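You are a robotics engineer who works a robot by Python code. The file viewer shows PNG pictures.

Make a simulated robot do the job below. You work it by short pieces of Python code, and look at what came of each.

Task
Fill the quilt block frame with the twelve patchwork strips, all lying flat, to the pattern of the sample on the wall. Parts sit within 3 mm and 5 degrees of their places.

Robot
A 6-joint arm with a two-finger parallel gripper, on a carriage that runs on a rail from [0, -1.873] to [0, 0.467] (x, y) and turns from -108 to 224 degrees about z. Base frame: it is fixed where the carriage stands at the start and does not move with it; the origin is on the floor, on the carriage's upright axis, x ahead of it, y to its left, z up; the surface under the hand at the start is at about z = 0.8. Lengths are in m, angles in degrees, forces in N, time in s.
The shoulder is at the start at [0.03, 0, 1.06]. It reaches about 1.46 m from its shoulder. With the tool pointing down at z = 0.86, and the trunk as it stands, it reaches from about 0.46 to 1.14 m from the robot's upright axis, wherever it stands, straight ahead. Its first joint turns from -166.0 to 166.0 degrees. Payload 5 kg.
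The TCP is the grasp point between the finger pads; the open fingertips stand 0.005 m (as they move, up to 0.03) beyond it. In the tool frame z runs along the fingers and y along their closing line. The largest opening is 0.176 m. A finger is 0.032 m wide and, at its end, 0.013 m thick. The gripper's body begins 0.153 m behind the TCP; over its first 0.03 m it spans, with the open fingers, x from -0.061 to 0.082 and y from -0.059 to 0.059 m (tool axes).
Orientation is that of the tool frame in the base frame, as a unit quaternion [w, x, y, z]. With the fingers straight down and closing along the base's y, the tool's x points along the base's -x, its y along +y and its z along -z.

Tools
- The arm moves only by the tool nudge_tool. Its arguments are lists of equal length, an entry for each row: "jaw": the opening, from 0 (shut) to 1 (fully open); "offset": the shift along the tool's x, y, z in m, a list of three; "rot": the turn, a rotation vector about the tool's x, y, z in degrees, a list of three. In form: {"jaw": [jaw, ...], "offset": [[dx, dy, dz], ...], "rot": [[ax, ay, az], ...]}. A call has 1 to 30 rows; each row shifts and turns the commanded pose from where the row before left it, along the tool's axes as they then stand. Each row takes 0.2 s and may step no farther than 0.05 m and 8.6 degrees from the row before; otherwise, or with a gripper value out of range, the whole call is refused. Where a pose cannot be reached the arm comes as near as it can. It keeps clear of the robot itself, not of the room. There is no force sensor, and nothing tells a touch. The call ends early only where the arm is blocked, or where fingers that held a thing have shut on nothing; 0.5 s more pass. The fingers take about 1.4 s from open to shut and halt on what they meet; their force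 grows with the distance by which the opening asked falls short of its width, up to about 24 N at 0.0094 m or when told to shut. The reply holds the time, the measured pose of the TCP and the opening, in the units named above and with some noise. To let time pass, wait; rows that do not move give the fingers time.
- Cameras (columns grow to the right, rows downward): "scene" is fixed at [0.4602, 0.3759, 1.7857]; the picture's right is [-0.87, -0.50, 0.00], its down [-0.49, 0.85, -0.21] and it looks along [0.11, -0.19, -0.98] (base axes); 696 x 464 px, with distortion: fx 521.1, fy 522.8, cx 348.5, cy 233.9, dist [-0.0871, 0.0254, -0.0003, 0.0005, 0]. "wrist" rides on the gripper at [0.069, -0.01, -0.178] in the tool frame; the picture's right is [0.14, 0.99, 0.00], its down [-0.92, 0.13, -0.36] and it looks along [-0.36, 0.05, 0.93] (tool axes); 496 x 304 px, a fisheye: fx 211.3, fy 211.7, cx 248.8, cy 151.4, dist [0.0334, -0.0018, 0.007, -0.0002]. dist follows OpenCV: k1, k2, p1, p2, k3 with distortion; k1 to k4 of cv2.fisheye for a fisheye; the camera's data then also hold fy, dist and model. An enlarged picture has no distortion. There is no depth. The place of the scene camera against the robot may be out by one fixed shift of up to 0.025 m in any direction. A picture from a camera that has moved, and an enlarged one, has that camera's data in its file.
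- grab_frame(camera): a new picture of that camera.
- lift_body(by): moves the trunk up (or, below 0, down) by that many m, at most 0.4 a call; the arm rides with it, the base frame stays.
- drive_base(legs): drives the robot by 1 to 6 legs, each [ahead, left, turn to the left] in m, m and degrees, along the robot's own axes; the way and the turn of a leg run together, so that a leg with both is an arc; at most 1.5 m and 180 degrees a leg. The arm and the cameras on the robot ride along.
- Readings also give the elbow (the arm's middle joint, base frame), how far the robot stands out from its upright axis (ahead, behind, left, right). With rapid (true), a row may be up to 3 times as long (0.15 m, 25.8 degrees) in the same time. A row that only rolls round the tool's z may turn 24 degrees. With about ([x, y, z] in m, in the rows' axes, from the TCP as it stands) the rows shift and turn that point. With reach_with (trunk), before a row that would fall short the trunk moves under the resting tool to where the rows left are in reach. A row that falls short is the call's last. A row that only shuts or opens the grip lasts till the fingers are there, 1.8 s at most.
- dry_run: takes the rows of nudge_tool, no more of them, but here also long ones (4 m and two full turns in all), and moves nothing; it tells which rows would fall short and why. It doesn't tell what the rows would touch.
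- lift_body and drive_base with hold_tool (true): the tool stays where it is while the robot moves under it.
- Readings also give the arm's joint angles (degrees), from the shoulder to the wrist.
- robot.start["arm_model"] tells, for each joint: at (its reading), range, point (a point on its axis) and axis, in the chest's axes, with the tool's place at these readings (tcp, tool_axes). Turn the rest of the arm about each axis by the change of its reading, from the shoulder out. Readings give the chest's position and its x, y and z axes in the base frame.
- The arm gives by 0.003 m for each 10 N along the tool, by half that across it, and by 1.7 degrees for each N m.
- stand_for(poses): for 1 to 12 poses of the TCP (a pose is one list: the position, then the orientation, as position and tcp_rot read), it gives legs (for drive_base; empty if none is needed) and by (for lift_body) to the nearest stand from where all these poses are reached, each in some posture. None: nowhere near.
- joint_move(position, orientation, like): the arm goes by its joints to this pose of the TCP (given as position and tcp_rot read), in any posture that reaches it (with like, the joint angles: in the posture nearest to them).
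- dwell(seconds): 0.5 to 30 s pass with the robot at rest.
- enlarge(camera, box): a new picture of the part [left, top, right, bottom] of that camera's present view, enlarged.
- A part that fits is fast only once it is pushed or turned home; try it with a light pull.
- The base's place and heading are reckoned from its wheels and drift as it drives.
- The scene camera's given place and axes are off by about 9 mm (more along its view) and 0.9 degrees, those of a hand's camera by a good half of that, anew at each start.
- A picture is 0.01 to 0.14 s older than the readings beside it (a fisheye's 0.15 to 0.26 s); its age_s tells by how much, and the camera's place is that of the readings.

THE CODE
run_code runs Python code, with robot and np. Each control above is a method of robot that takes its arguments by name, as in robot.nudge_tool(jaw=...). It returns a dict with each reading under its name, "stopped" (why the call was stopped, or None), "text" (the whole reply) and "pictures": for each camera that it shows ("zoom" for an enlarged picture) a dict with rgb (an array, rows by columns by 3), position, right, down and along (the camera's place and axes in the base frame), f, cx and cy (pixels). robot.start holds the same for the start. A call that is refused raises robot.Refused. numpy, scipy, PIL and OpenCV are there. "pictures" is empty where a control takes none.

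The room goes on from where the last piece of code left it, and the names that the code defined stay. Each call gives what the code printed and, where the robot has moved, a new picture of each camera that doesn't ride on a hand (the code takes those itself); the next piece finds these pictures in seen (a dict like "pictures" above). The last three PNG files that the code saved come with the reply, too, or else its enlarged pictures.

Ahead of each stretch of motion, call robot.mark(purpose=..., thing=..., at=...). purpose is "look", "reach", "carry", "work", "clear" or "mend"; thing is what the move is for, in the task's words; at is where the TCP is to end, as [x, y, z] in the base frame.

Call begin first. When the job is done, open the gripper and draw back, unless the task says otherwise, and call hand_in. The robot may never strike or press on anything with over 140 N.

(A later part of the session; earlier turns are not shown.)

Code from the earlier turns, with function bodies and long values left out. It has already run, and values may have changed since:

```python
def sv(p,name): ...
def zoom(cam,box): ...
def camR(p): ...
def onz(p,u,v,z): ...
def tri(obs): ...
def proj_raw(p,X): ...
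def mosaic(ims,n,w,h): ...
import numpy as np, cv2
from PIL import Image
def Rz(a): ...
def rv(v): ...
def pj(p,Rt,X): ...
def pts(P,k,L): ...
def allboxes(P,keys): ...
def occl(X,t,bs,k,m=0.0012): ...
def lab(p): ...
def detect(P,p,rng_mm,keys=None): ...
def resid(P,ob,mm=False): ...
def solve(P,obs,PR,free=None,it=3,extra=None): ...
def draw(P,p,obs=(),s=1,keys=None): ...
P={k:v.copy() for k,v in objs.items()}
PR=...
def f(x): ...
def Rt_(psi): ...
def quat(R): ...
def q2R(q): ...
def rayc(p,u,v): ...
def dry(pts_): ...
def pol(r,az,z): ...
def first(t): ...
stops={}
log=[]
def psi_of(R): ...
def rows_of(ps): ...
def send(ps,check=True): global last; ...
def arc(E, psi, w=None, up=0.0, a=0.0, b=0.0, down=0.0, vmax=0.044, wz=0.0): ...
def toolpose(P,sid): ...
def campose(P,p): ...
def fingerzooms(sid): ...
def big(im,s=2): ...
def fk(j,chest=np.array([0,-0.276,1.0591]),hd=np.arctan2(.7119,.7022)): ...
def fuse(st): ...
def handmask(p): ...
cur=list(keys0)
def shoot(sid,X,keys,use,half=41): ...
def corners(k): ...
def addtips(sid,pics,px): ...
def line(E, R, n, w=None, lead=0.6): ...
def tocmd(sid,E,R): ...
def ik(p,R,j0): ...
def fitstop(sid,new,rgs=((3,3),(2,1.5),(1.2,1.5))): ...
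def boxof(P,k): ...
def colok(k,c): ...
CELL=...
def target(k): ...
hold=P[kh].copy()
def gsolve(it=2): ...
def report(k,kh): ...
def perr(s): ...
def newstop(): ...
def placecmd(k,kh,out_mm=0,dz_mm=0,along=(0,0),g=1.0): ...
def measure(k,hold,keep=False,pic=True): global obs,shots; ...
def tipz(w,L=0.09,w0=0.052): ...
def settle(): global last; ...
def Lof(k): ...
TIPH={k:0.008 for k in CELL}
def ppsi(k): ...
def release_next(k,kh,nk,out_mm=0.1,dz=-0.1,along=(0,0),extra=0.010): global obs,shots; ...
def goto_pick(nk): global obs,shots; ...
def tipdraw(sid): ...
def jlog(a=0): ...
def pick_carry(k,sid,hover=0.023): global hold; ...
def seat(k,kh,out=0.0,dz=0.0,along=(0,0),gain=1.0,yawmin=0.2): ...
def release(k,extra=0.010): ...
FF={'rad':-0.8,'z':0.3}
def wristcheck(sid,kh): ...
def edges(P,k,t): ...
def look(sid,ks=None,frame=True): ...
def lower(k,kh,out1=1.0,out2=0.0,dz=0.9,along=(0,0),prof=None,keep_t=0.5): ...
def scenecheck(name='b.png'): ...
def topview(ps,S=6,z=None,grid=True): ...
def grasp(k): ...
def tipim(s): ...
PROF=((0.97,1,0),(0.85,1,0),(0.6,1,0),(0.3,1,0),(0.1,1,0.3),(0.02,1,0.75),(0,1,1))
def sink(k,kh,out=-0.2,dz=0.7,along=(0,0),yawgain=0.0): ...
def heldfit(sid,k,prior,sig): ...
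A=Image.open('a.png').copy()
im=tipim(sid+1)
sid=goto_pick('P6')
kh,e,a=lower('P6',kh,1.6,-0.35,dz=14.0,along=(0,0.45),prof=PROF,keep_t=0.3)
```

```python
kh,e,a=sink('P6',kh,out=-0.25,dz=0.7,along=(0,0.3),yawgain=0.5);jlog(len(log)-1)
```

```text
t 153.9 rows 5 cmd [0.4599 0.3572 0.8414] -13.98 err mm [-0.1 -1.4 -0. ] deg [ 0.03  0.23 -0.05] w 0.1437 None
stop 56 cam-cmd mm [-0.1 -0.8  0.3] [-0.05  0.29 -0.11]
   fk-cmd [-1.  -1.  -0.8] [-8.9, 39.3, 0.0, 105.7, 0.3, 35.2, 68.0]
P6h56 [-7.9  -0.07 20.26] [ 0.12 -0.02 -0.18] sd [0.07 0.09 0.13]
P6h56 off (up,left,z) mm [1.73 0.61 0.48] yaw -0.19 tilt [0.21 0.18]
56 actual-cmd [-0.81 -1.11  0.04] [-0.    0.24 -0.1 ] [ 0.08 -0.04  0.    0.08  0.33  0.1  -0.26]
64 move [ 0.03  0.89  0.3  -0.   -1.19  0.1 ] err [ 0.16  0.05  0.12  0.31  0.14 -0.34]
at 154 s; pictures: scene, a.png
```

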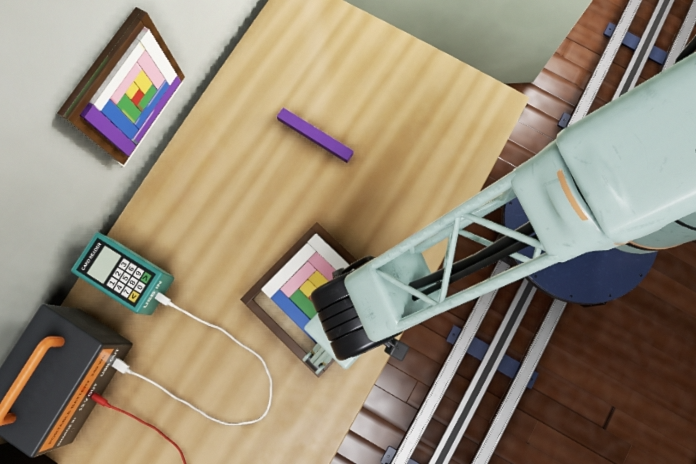

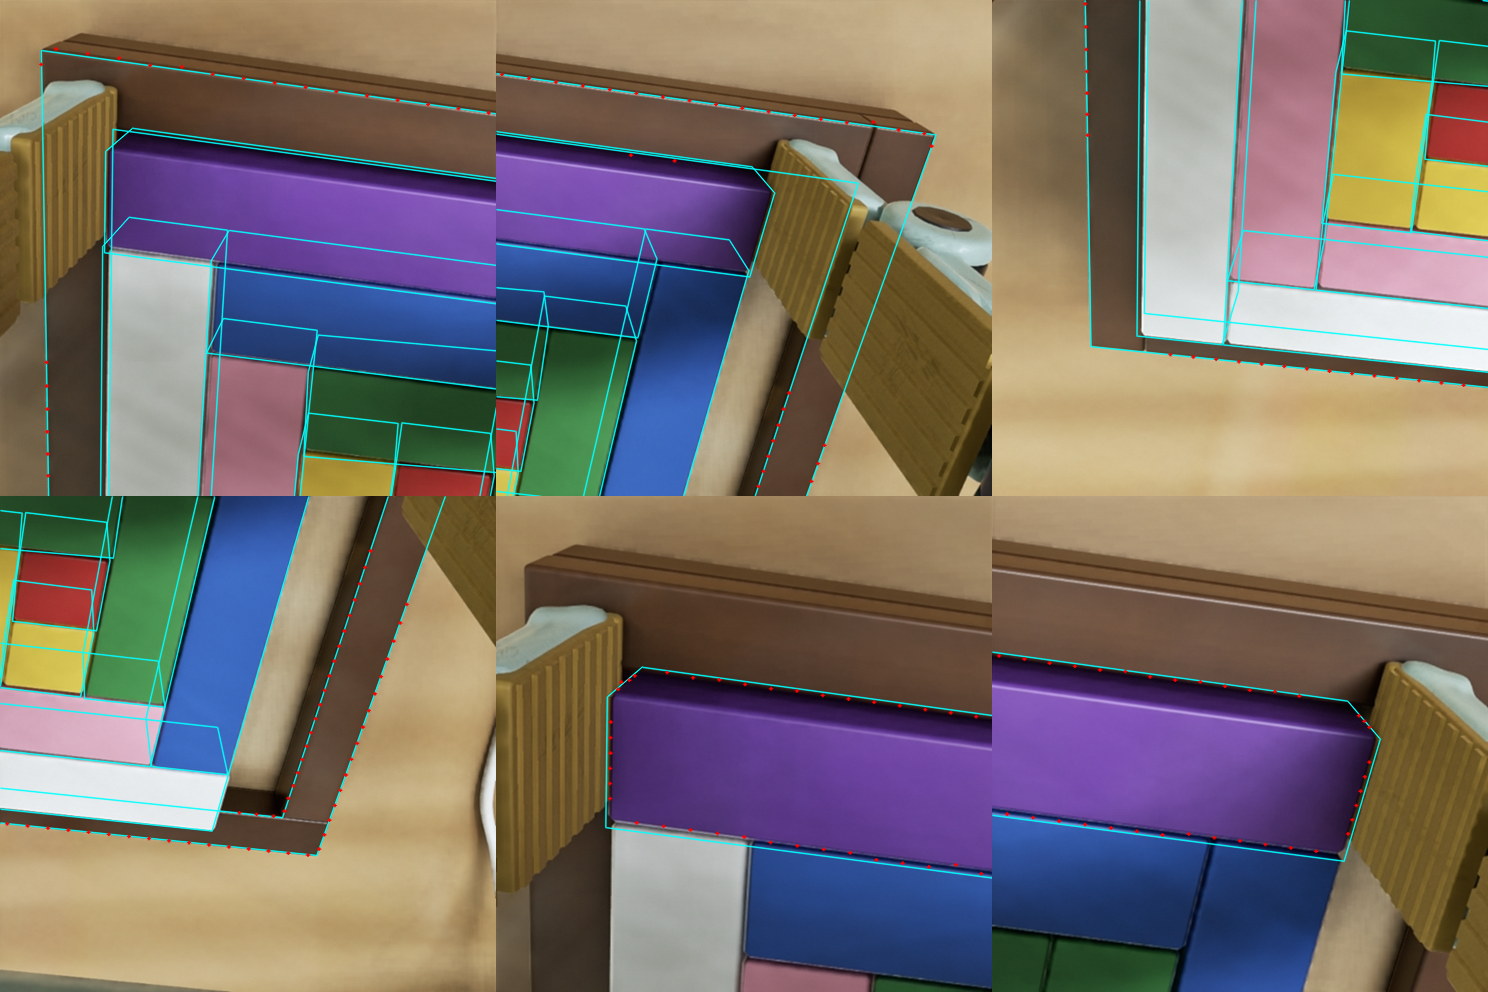

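```python
TIPH['P7']=0.0100
release('P6');sid=goto_pick('P7');scenecheck()
R,t=toolpose(P,sid);print('strip in tool frame',R.T@(boxof(P,'P7')[0]-t))
fingerzooms(sid);Image.fromarray(tipim(sid)).save('c.png');Image.fromarray(big(stops[sid]['raw']['rgb'])).save('a.png')
```

```text
t 154.9 rows 1 cmd [0.4599 0.3572 0.8414] -13.98 err mm [-0.  -1.4 -0. ] deg [ 0.03  0.23 -0.05] w 0.1533 None
t 158.7 rows 17 cmd [0.7068 0.0832 0.8453] 86.85 err mm [-0.4 -3.3  0.4] deg [0.1  0.56 0.07] w 0.1736 None
stop 57 cam-cmd mm [-0.6 -0.9  0.5] [-0.04  0.21 -0.01]
   fk-cmd [-1.1 -1.9 -0.7] [19.3, 39.7, 0.0, 104.0, 0.2, 36.6, -60.8]
57 actual-cmd [-1.02 -1.33  0.47] [ 0.04  0.32 -0.01] [ 0.13 -0.03  0.   -0.02  0.3   0.32 -0.37]
grasp moved by [ 0.03 -0.04 -0.07] -0.0 zt [0.7978] dim [24.0209  0.3998 18.2301  1.8384] fd [84.6035 99.9307 23.9981 13.7711]
strip in tool frame [ 0.0057 -0.0012  0.0388]
[[557.0, 341.0], [563.0, 659.0]]
[[466.0, 342.0], [368.0, 635.0]]
at 159 s; pictures: scene, b.png, c.png, a.png
```

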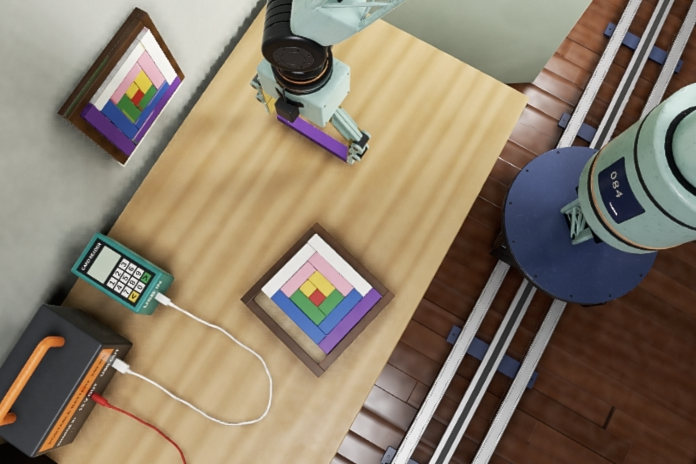

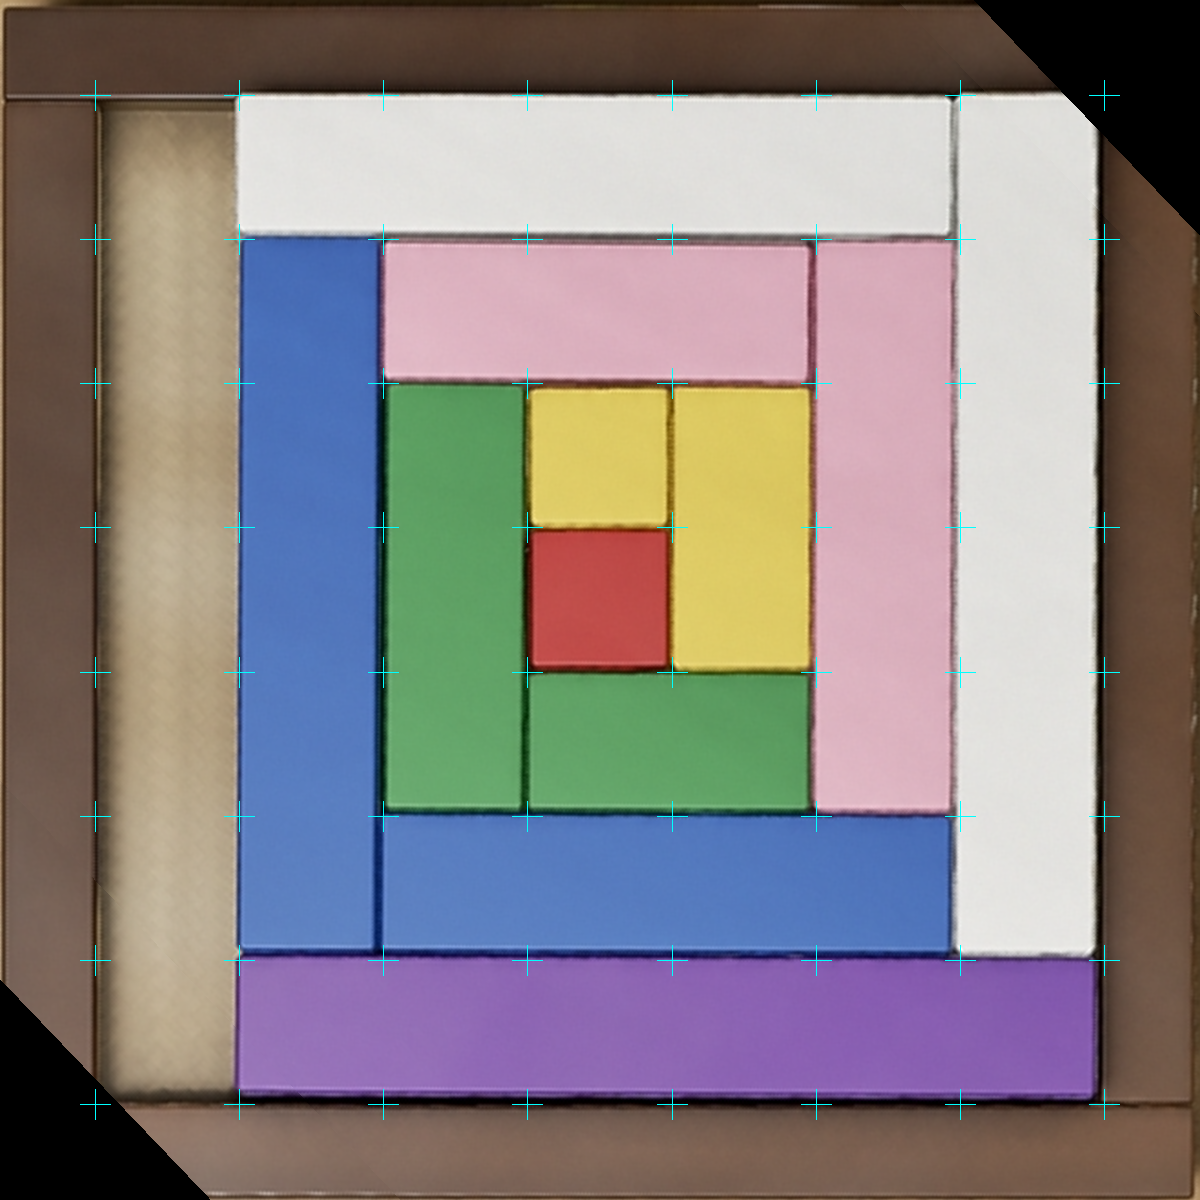

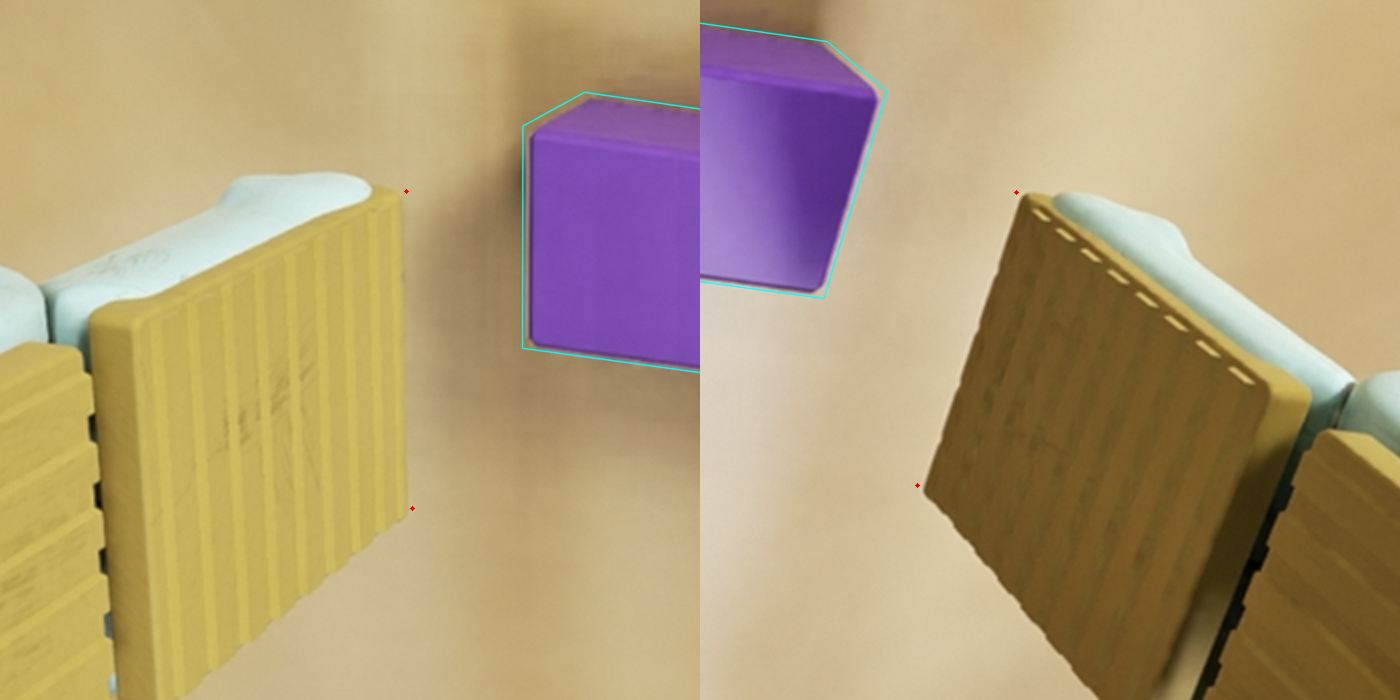

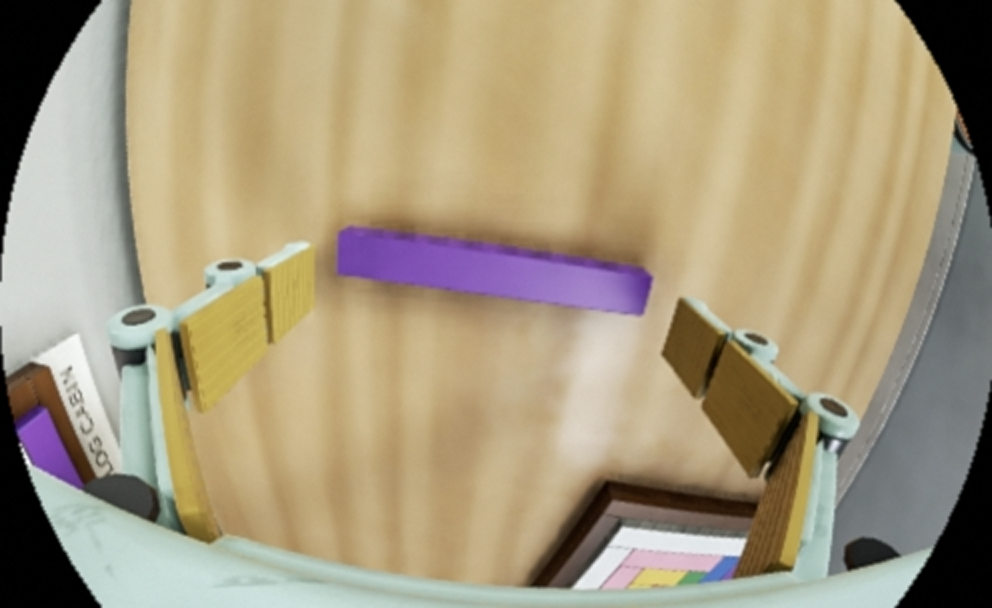

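```python
kh,e,a=pick_carry('P7',sid,0.024);print('tip above strip bottom',hold[2]+0.0091-tipz(Lof('P7')))
A=Image.open('a.png').copy();im=tipim(sid+1);A.save('a.png');Image.fromarray(im).save('c.png')
```

```text
t 161.4 rows 6 cmd [0.7073 0.0838 0.817 ] 86.85 err mm [-0.1 -1.8  0.3] deg [ 0.01  0.32 -0.09] w 0.1676 None
stop 58 cam-cmd mm [-0.3 -0.8  0.1] [-0.07  0.26  0.03]
   fk-cmd [ 0.4 -1.5 -0.7] [19.3, 41.7, 0.0, 104.3, 0.2, 34.2, -60.8]
expected in hand [ 6.3  0.5 10. ]
P7h58 [ 6.46 -0.15 10.18] [ 0.06  0.03 -0.14] sd [0.04 0.12 0.11]
t 164.2 rows 12 cmd [0.5563 0.4253 0.8548] 76.29 err mm [ 0.5  1.3 -1.4] deg [-0.14  0.18  0.22] w 0.1676 None
stop 59 cam-cmd mm [ 0.4  1.1 -1.6] [-0.15  0.28  0.19]
   fk-cmd [ 0.1  0.6 -1.3] [-6.4, 45.8, 0.0, 88.0, 0.1, 46.5, -24.9]
P7h59 [ 6.47 -0.2  10.28] [ 0.09  0.06 -0.11] sd [0.04 0.12 0.11]
P7h59 off (up,left,z) mm [ 0.22  1.41 22.88] yaw 0.32 tilt [0.1  0.31]
59 actual-cmd [ 0.4   0.88 -1.06] [-0.2   0.24  0.22] [ 0.01  0.25  0.   -0.42  0.09  0.47 -0.29]
tip above strip bottom 0.009860002199261787
Traceback (most recent call last):
  File "code57", line 2, in <module>
    A=Image.open('a.png').copy();im=tipim(sid+1);A.save('a.png');Image.fromarray(im).save('c.png')
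                                    ~~~~~^^^^^^^
  File "code45", line 8, in tipim
    tipdraw(s);return np.hstack([np.array(Image.open(n))[150:850,150:850] for n in('a.png','c.png')])
    ~~~~~~~^^^
  File "code24", line 47, in tipdraw
    im=draw(P,p,(),2,keys=[k for k in cur if k in objs]);R,t=toolpose(P,sid);w=stops[sid]['w']
KeyError: 'keys'
at 165 s; pictures: scene, a.png
```

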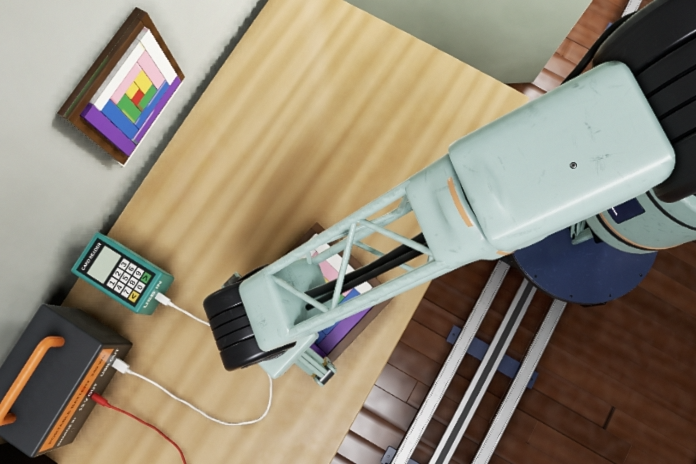

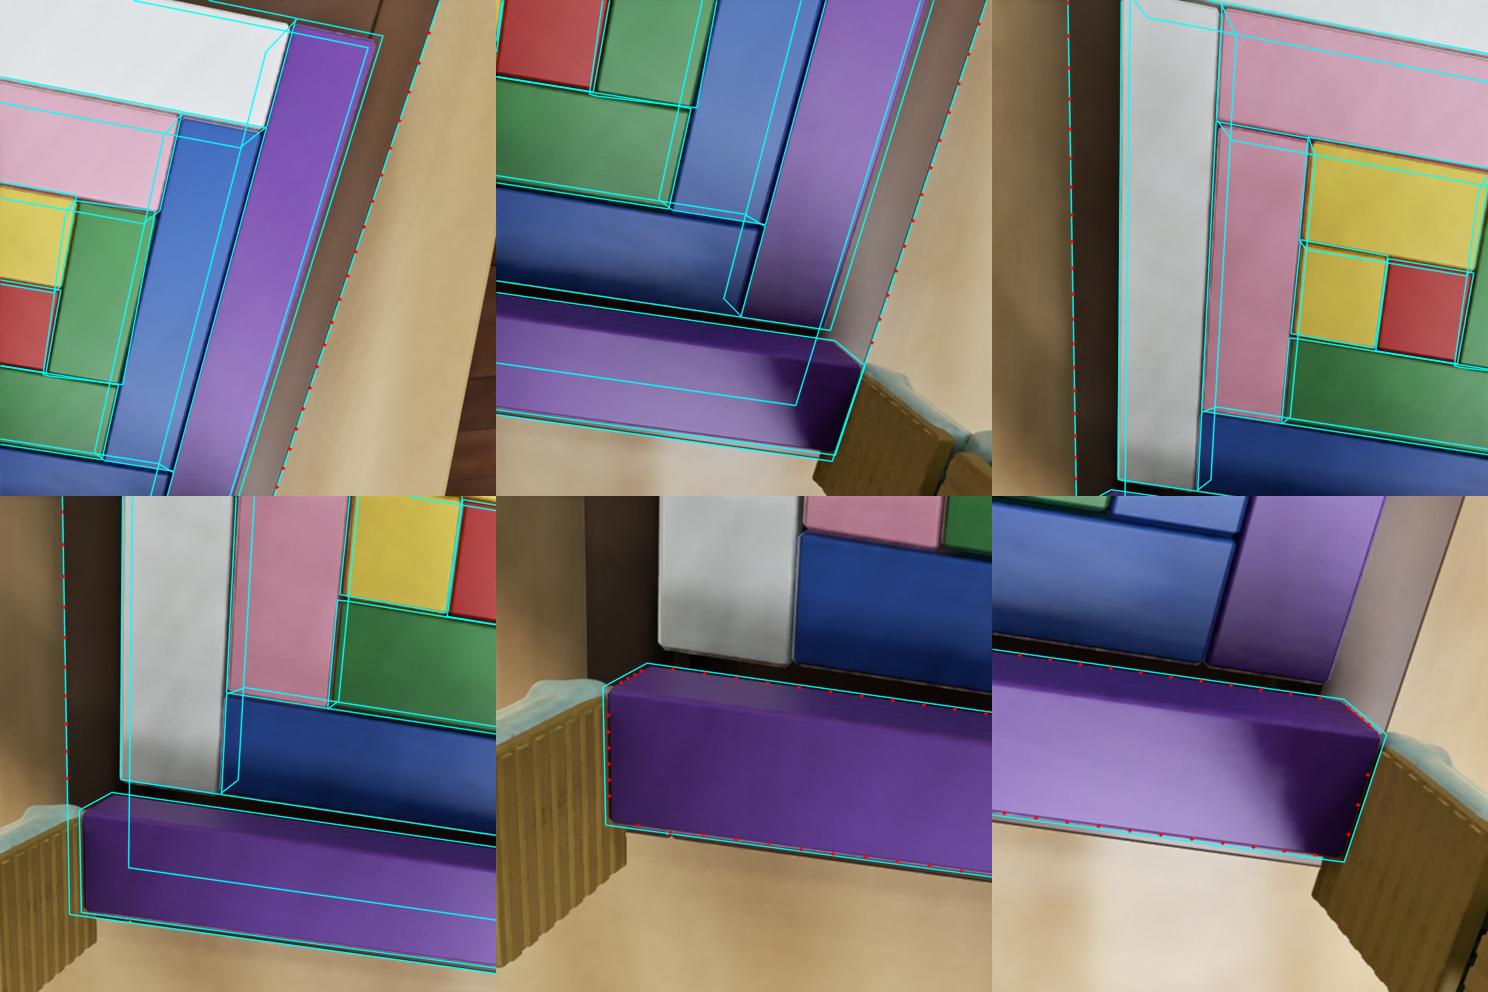

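```python
def setoff(k,u,l):
    T,_=target(k);X=T+Rz(P['F'][2])@[u*1e-3,l*1e-3,0];P[k+'@'][:]=[X[0],X[1],P['F'][2]+(np.pi/2 if CELL[k][2] in 'ud' else 0)]
for k,u,l in [('Y1',-.3,.1),('Y2',0,.45),('G2',.45,.4),('G3',.5,.1),('K3',.1,.55),('K4',.45,.75),('B4',.85,.85),('B5',.9,.45),('W5',.45,.9),('W6',.45,1.1),('P6',1.,.8)]: setoff(k,u,l)
sid=int(kh[3:]);st=stops[sid]
extra=[shoot(sid,pts(P,'F',np.array([[u,0.75,1,1.]])),cur+[kh],['F','W5@','B5@','P6@']) for u in(-.65,0,.65)]
for rg,c in((1.5,2),(1,1.5)):
    o1=sum([detect(P,p,rg) for p in st['new']+extra],[]);solve.c=c;sd=solve(P,o1,PR,['st%d'%sid],2)
print(sd);report('P7',kh);perr(sid)
Image.fromarray(np.hstack([draw(P,p,o1,1.3,keys=['F','W5@','B5@','P6@']) for p in extra])).save('a.png')
Image.fromarray(topview(st['new']+extra)).save('b.png')
```

```text
{'st59': array([0.0001, 0.0001, 0.0002, 0.0025, 0.0023, 0.0009])}
P7h59 off (up,left,z) mm [ 0.32  1.89 22.87] yaw 0.42 tilt [0.23 0.31]
59 actual-cmd [ 0.61  1.33 -1.07] [-0.17  0.37  0.31] [ 0.05  0.31  0.   -0.55  0.26  0.61 -0.54]
at 165 s; pictures: a.png, b.png
```

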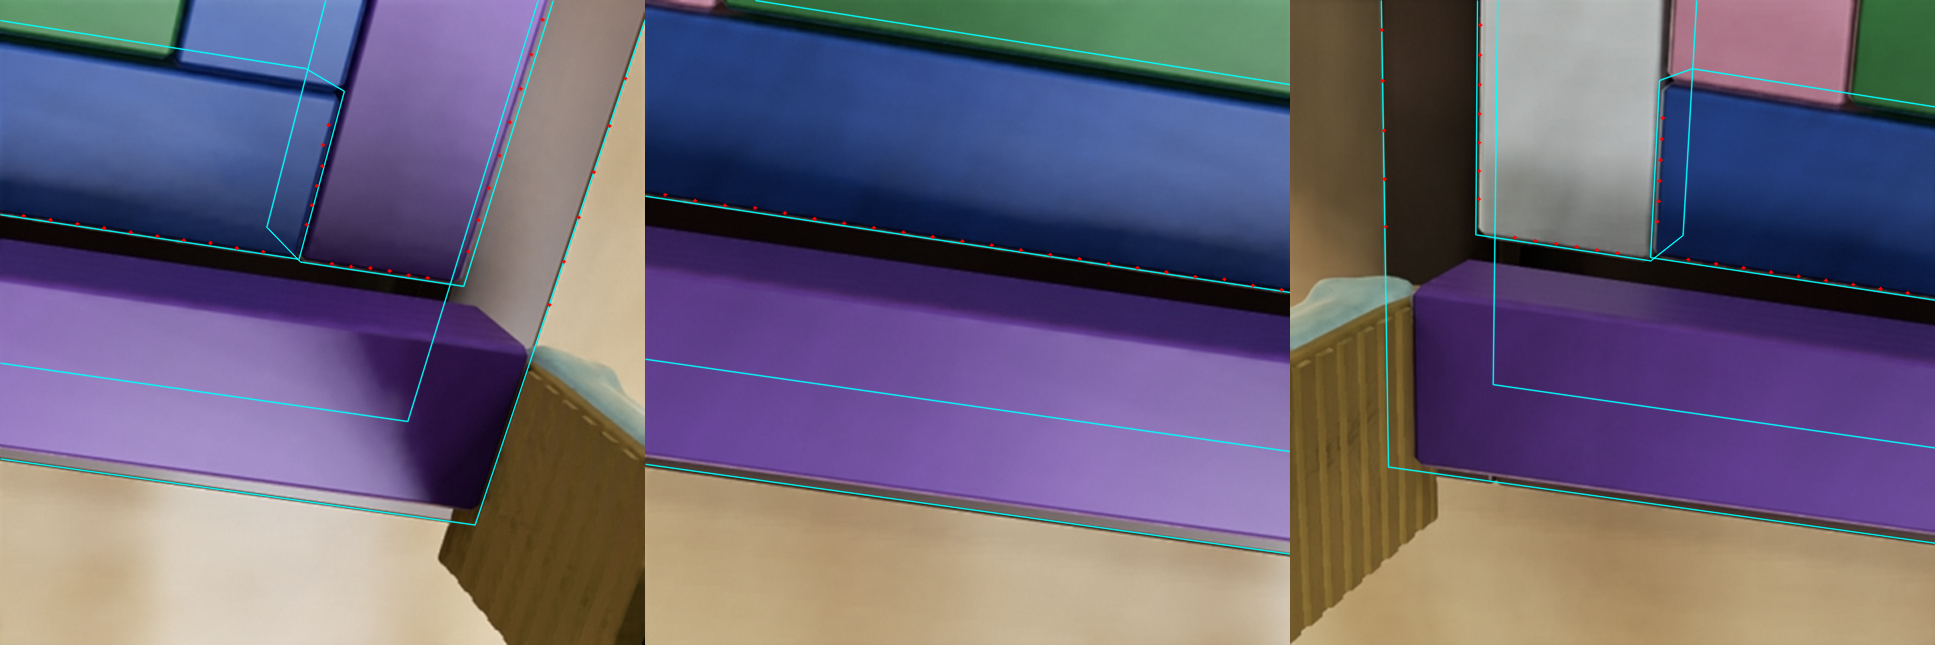

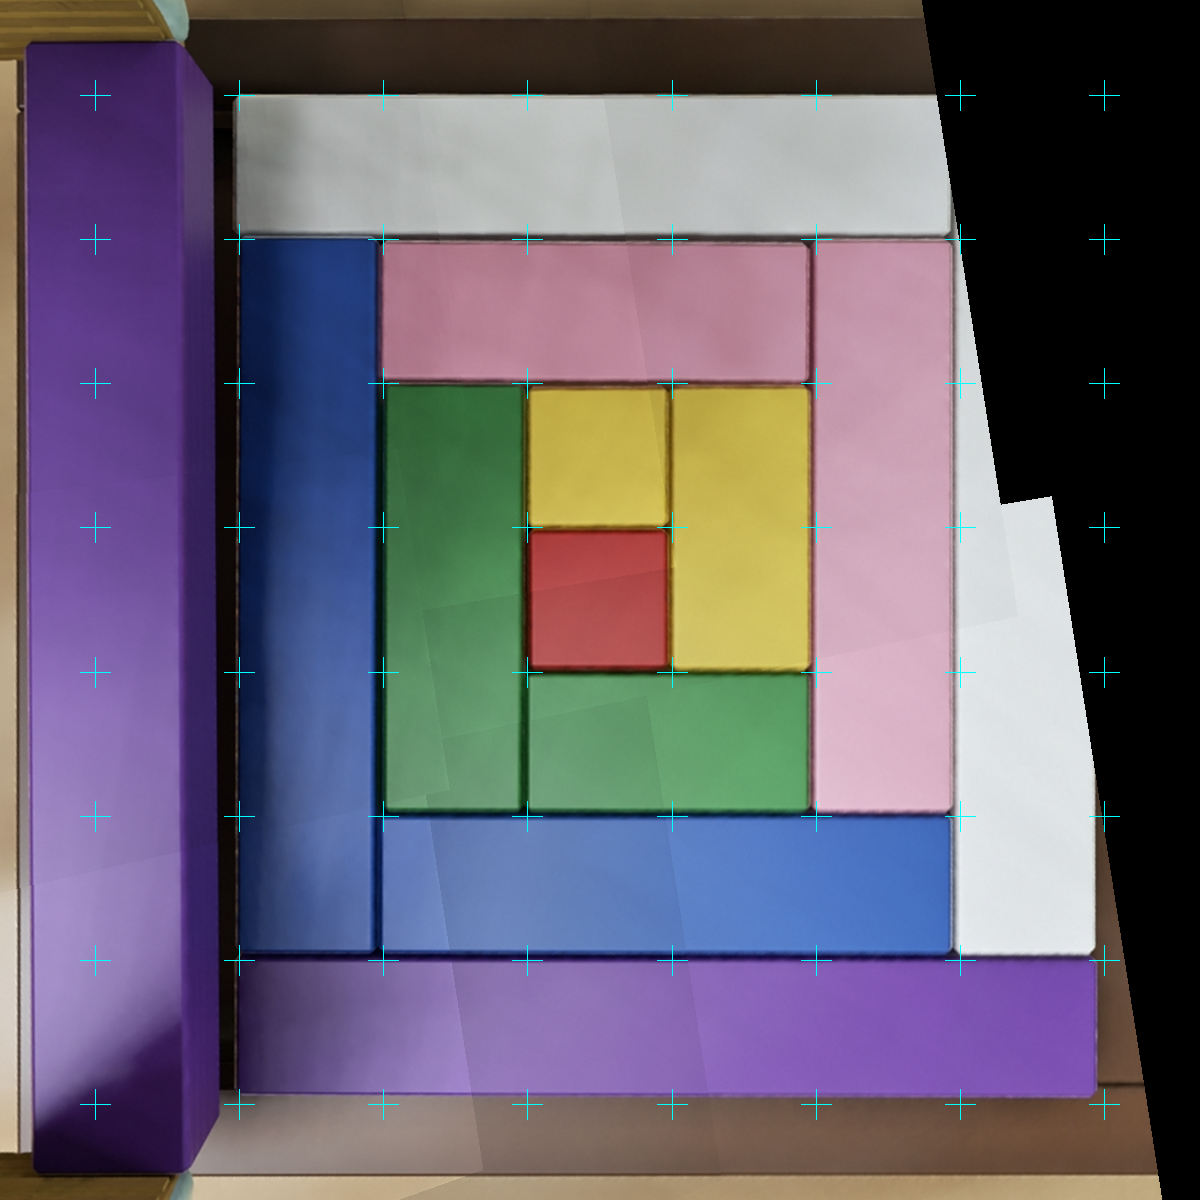

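```python
_look2=look
def look(sid,ks=None,frame=True):
    new=_look2(sid,ks,frame)
    ex=[shoot(sid,pts(P,'F',np.array([[u,0.75,1,1.]])),cur,['F']) for u in(-.65,0,.65)]
    return new+[p for p in ex if p is not None]
FF.update(rad=-0.3,z=-0.3)
kh,e,a=lower('P7',kh,1.7,-0.1,dz=14.0,along=(0,0),prof=PROF,keep_t=0.4);jlog(len(log)-2)
Image.fromarray(topview(stops[int(kh[3:])]['new'])).save('b.png')
```

```text
t 166.1 rows 7 cmd [0.5565 0.4249 0.8452] 76.08 err mm [-1.7  0.1  0.1] deg [ 0.02  0.16 -0.05] w 0.1676 None
stop 60 cam-cmd mm [-1.  -0.5  0.5] [-0.1   0.26 -0.11]
   fk-cmd [-0.7 -1.6 -0.1] [-6.3, 46.1, 0.0, 88.6, 0.2, 45.6, -24.4]
P7h60 [ 6.39 -0.18 10.28] [ 0.1   0.02 -0.08] sd [0.04 0.12 0.11]
P7h60 off (up,left,z) mm [-0.68 -0.65 14.84] yaw -0.2 tilt [0.1  0.25]
60 actual-cmd [-1.08 -0.6   0.54] [-0.18  0.25 -0.07] [ 0.    0.01  0.   -0.1   0.13  0.39 -0.03]
rad,tan,z before [ 1.42  0.34 -1.07] after [-1.15  0.47  0.54]
68 move [-25.54   3.96 -16.06   0.    12.1   36.1 ] err [ 0.    0.35 -0.37  0.11  0.33 -0.31]
69 move [ 0.03  0.53  0.26 -0.   -0.79  0.18] err [-0.02  0.02  0.07  0.21  0.22 -0.1 ]
at 167 s; pictures: scene, a.png, b.png
```

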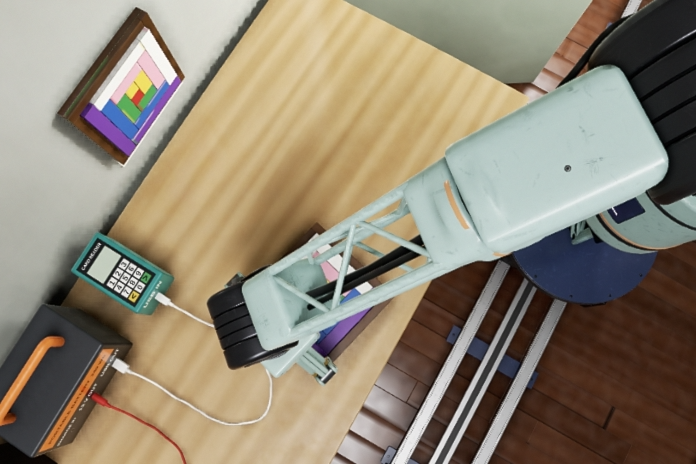

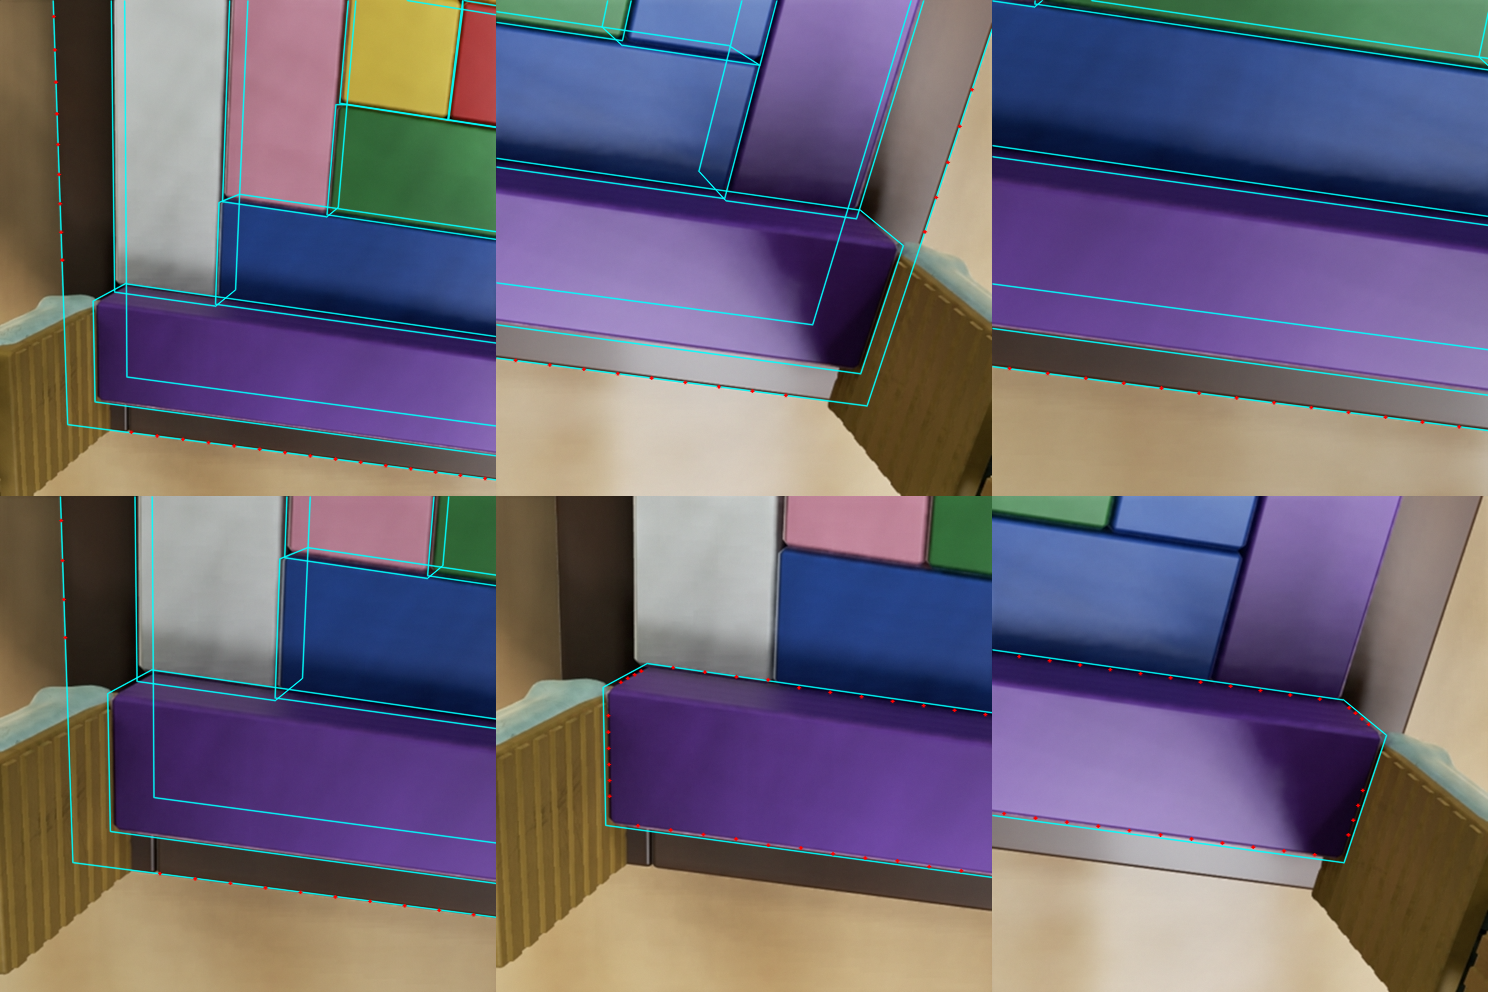

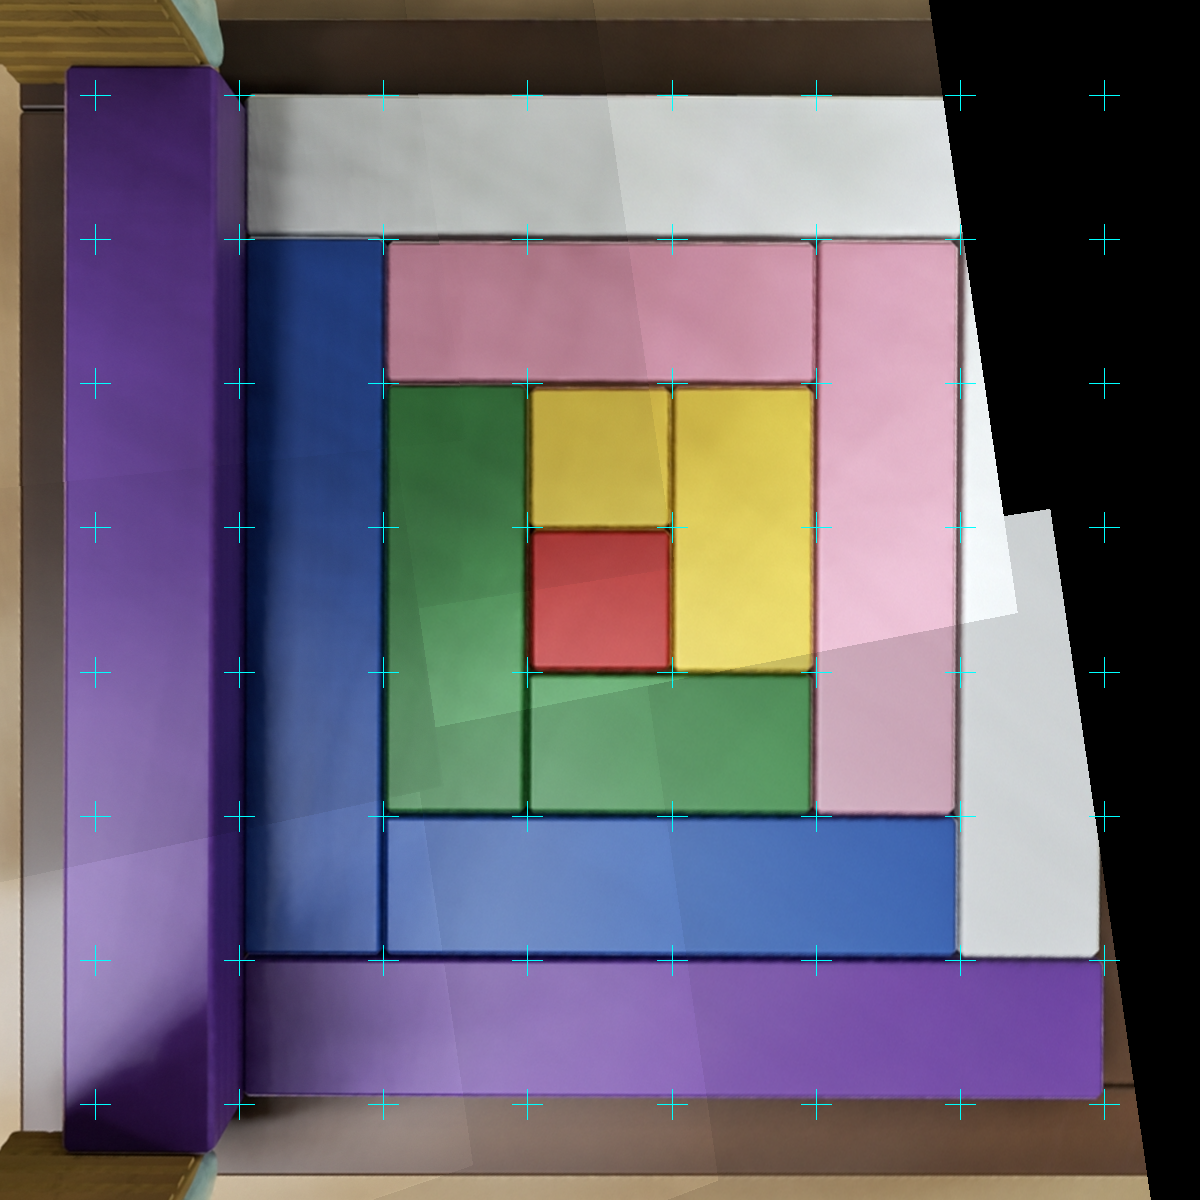

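```python
kh,e,a=seat('P7',kh,out=-0.5,dz=12.3,along=(-0.1,0),yawmin=1);jlog(len(log)-1)
```

```text
t 167.2 rows 1 cmd [0.557  0.4249 0.8427] 76.08 err mm [-1.4  0.1  0.2] deg [-0.14  0.18  0.02] w 0.1676 None
stop 61 cam-cmd mm [-1.2 -1.   0.4] [-0.08  0.35 -0.09]
   fk-cmd [-0.7 -1.5 -0.6] [-6.3, 46.3, 0.0, 88.6, 0.1, 45.4, -24.5]
P7h61 [ 6.26 -0.21 10.33] [ 0.06 -0.01 -0.23] sd [0.05 0.12 0.11]
P7h61 off (up,left,z) mm [ 0.13 -0.82 11.88] yaw -0.0 tilt [0.13 0.23]
61 actual-cmd [-0.99 -1.08  0.17] [-0.19  0.25 -0.02] [ 0.02  0.01  0.   -0.06  0.1   0.35 -0.07]
70 move [ 0.03  0.17 -0.   -0.   -0.17 -0.03] err [ 0.05  0.05  0.08  0.11  0.28 -0.17]
at 168 s; pictures: scene, a.png
```

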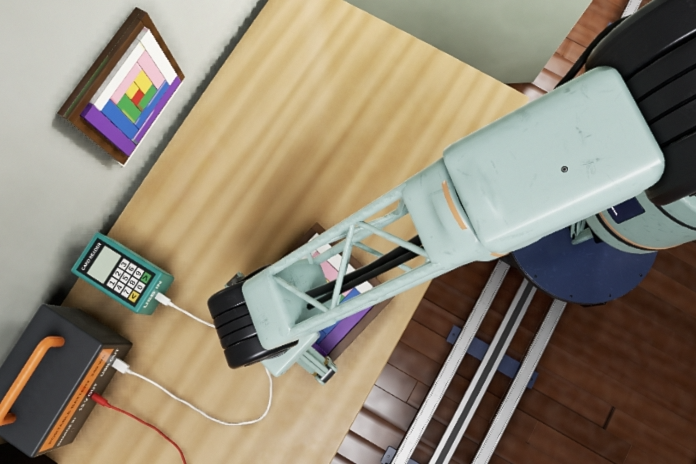

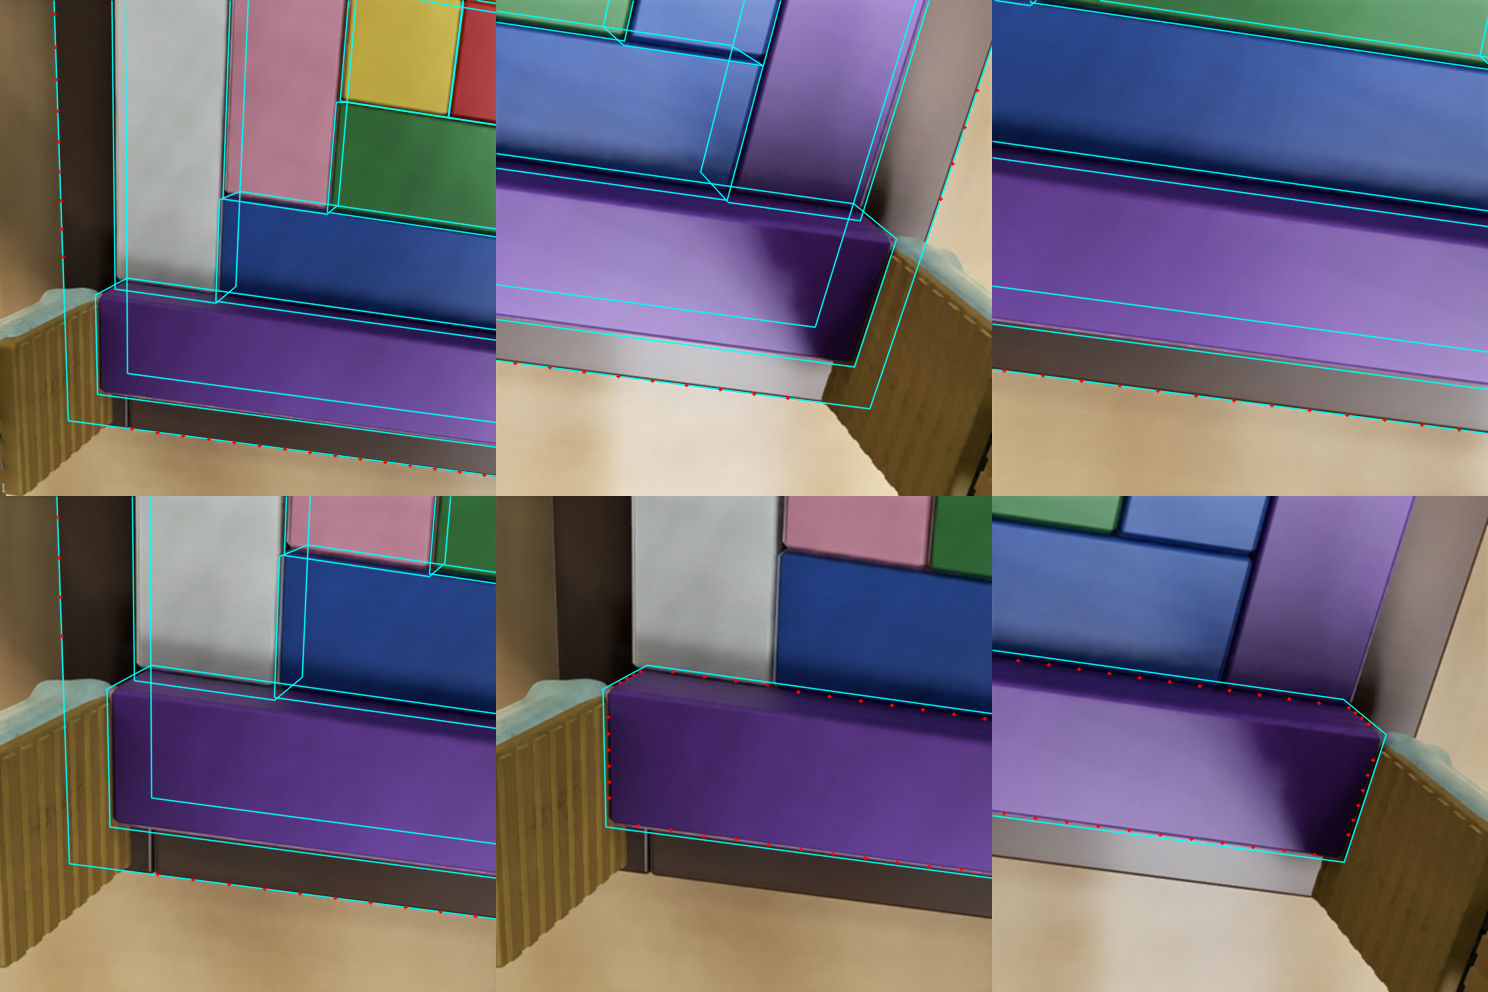

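```python
kh,e,a=sink('P7',kh,out=-0.55,dz=0.7,along=(0.0,0));jlog(len(log)-1)
Image.fromarray(topview(stops[int(kh[3:])]['new'])).save('b.png')
```

```text
t 168.9 rows 5 cmd [0.557  0.4252 0.8315] 76.08 err mm [ 0.1 -1.3  1.3] deg [-0.07  0.09  0.02] w 0.1676 None
stop 62 cam-cmd mm [-1.8 -2.3  1.1] [-0.    0.12 -0.01]
   fk-cmd [-1.  -1.   0.5] [-6.4, 46.8, 0.0, 89.0, -0.1, 44.2, -24.2]
P7h62 [ 6.23 -0.18 10.44] [ 0.1   0.02 -0.21] sd [0.06 0.12 0.11]
P7h62 off (up,left,z) mm [-0.01 -0.66  1.43] yaw -0.1 tilt [-0.1   0.09]
62 actual-cmd [-1.04 -1.24  1.03] [-0.06  0.02 -0.09] [-0.01 -0.15  0.    0.19 -0.04  0.02  0.14]
71 move [-0.01  0.65  0.2  -0.   -0.86  0.01] err [-0.04 -0.01  0.07 -0.19  0.14  0.22]
at 169 s; pictures: scene, a.png, b.png
```

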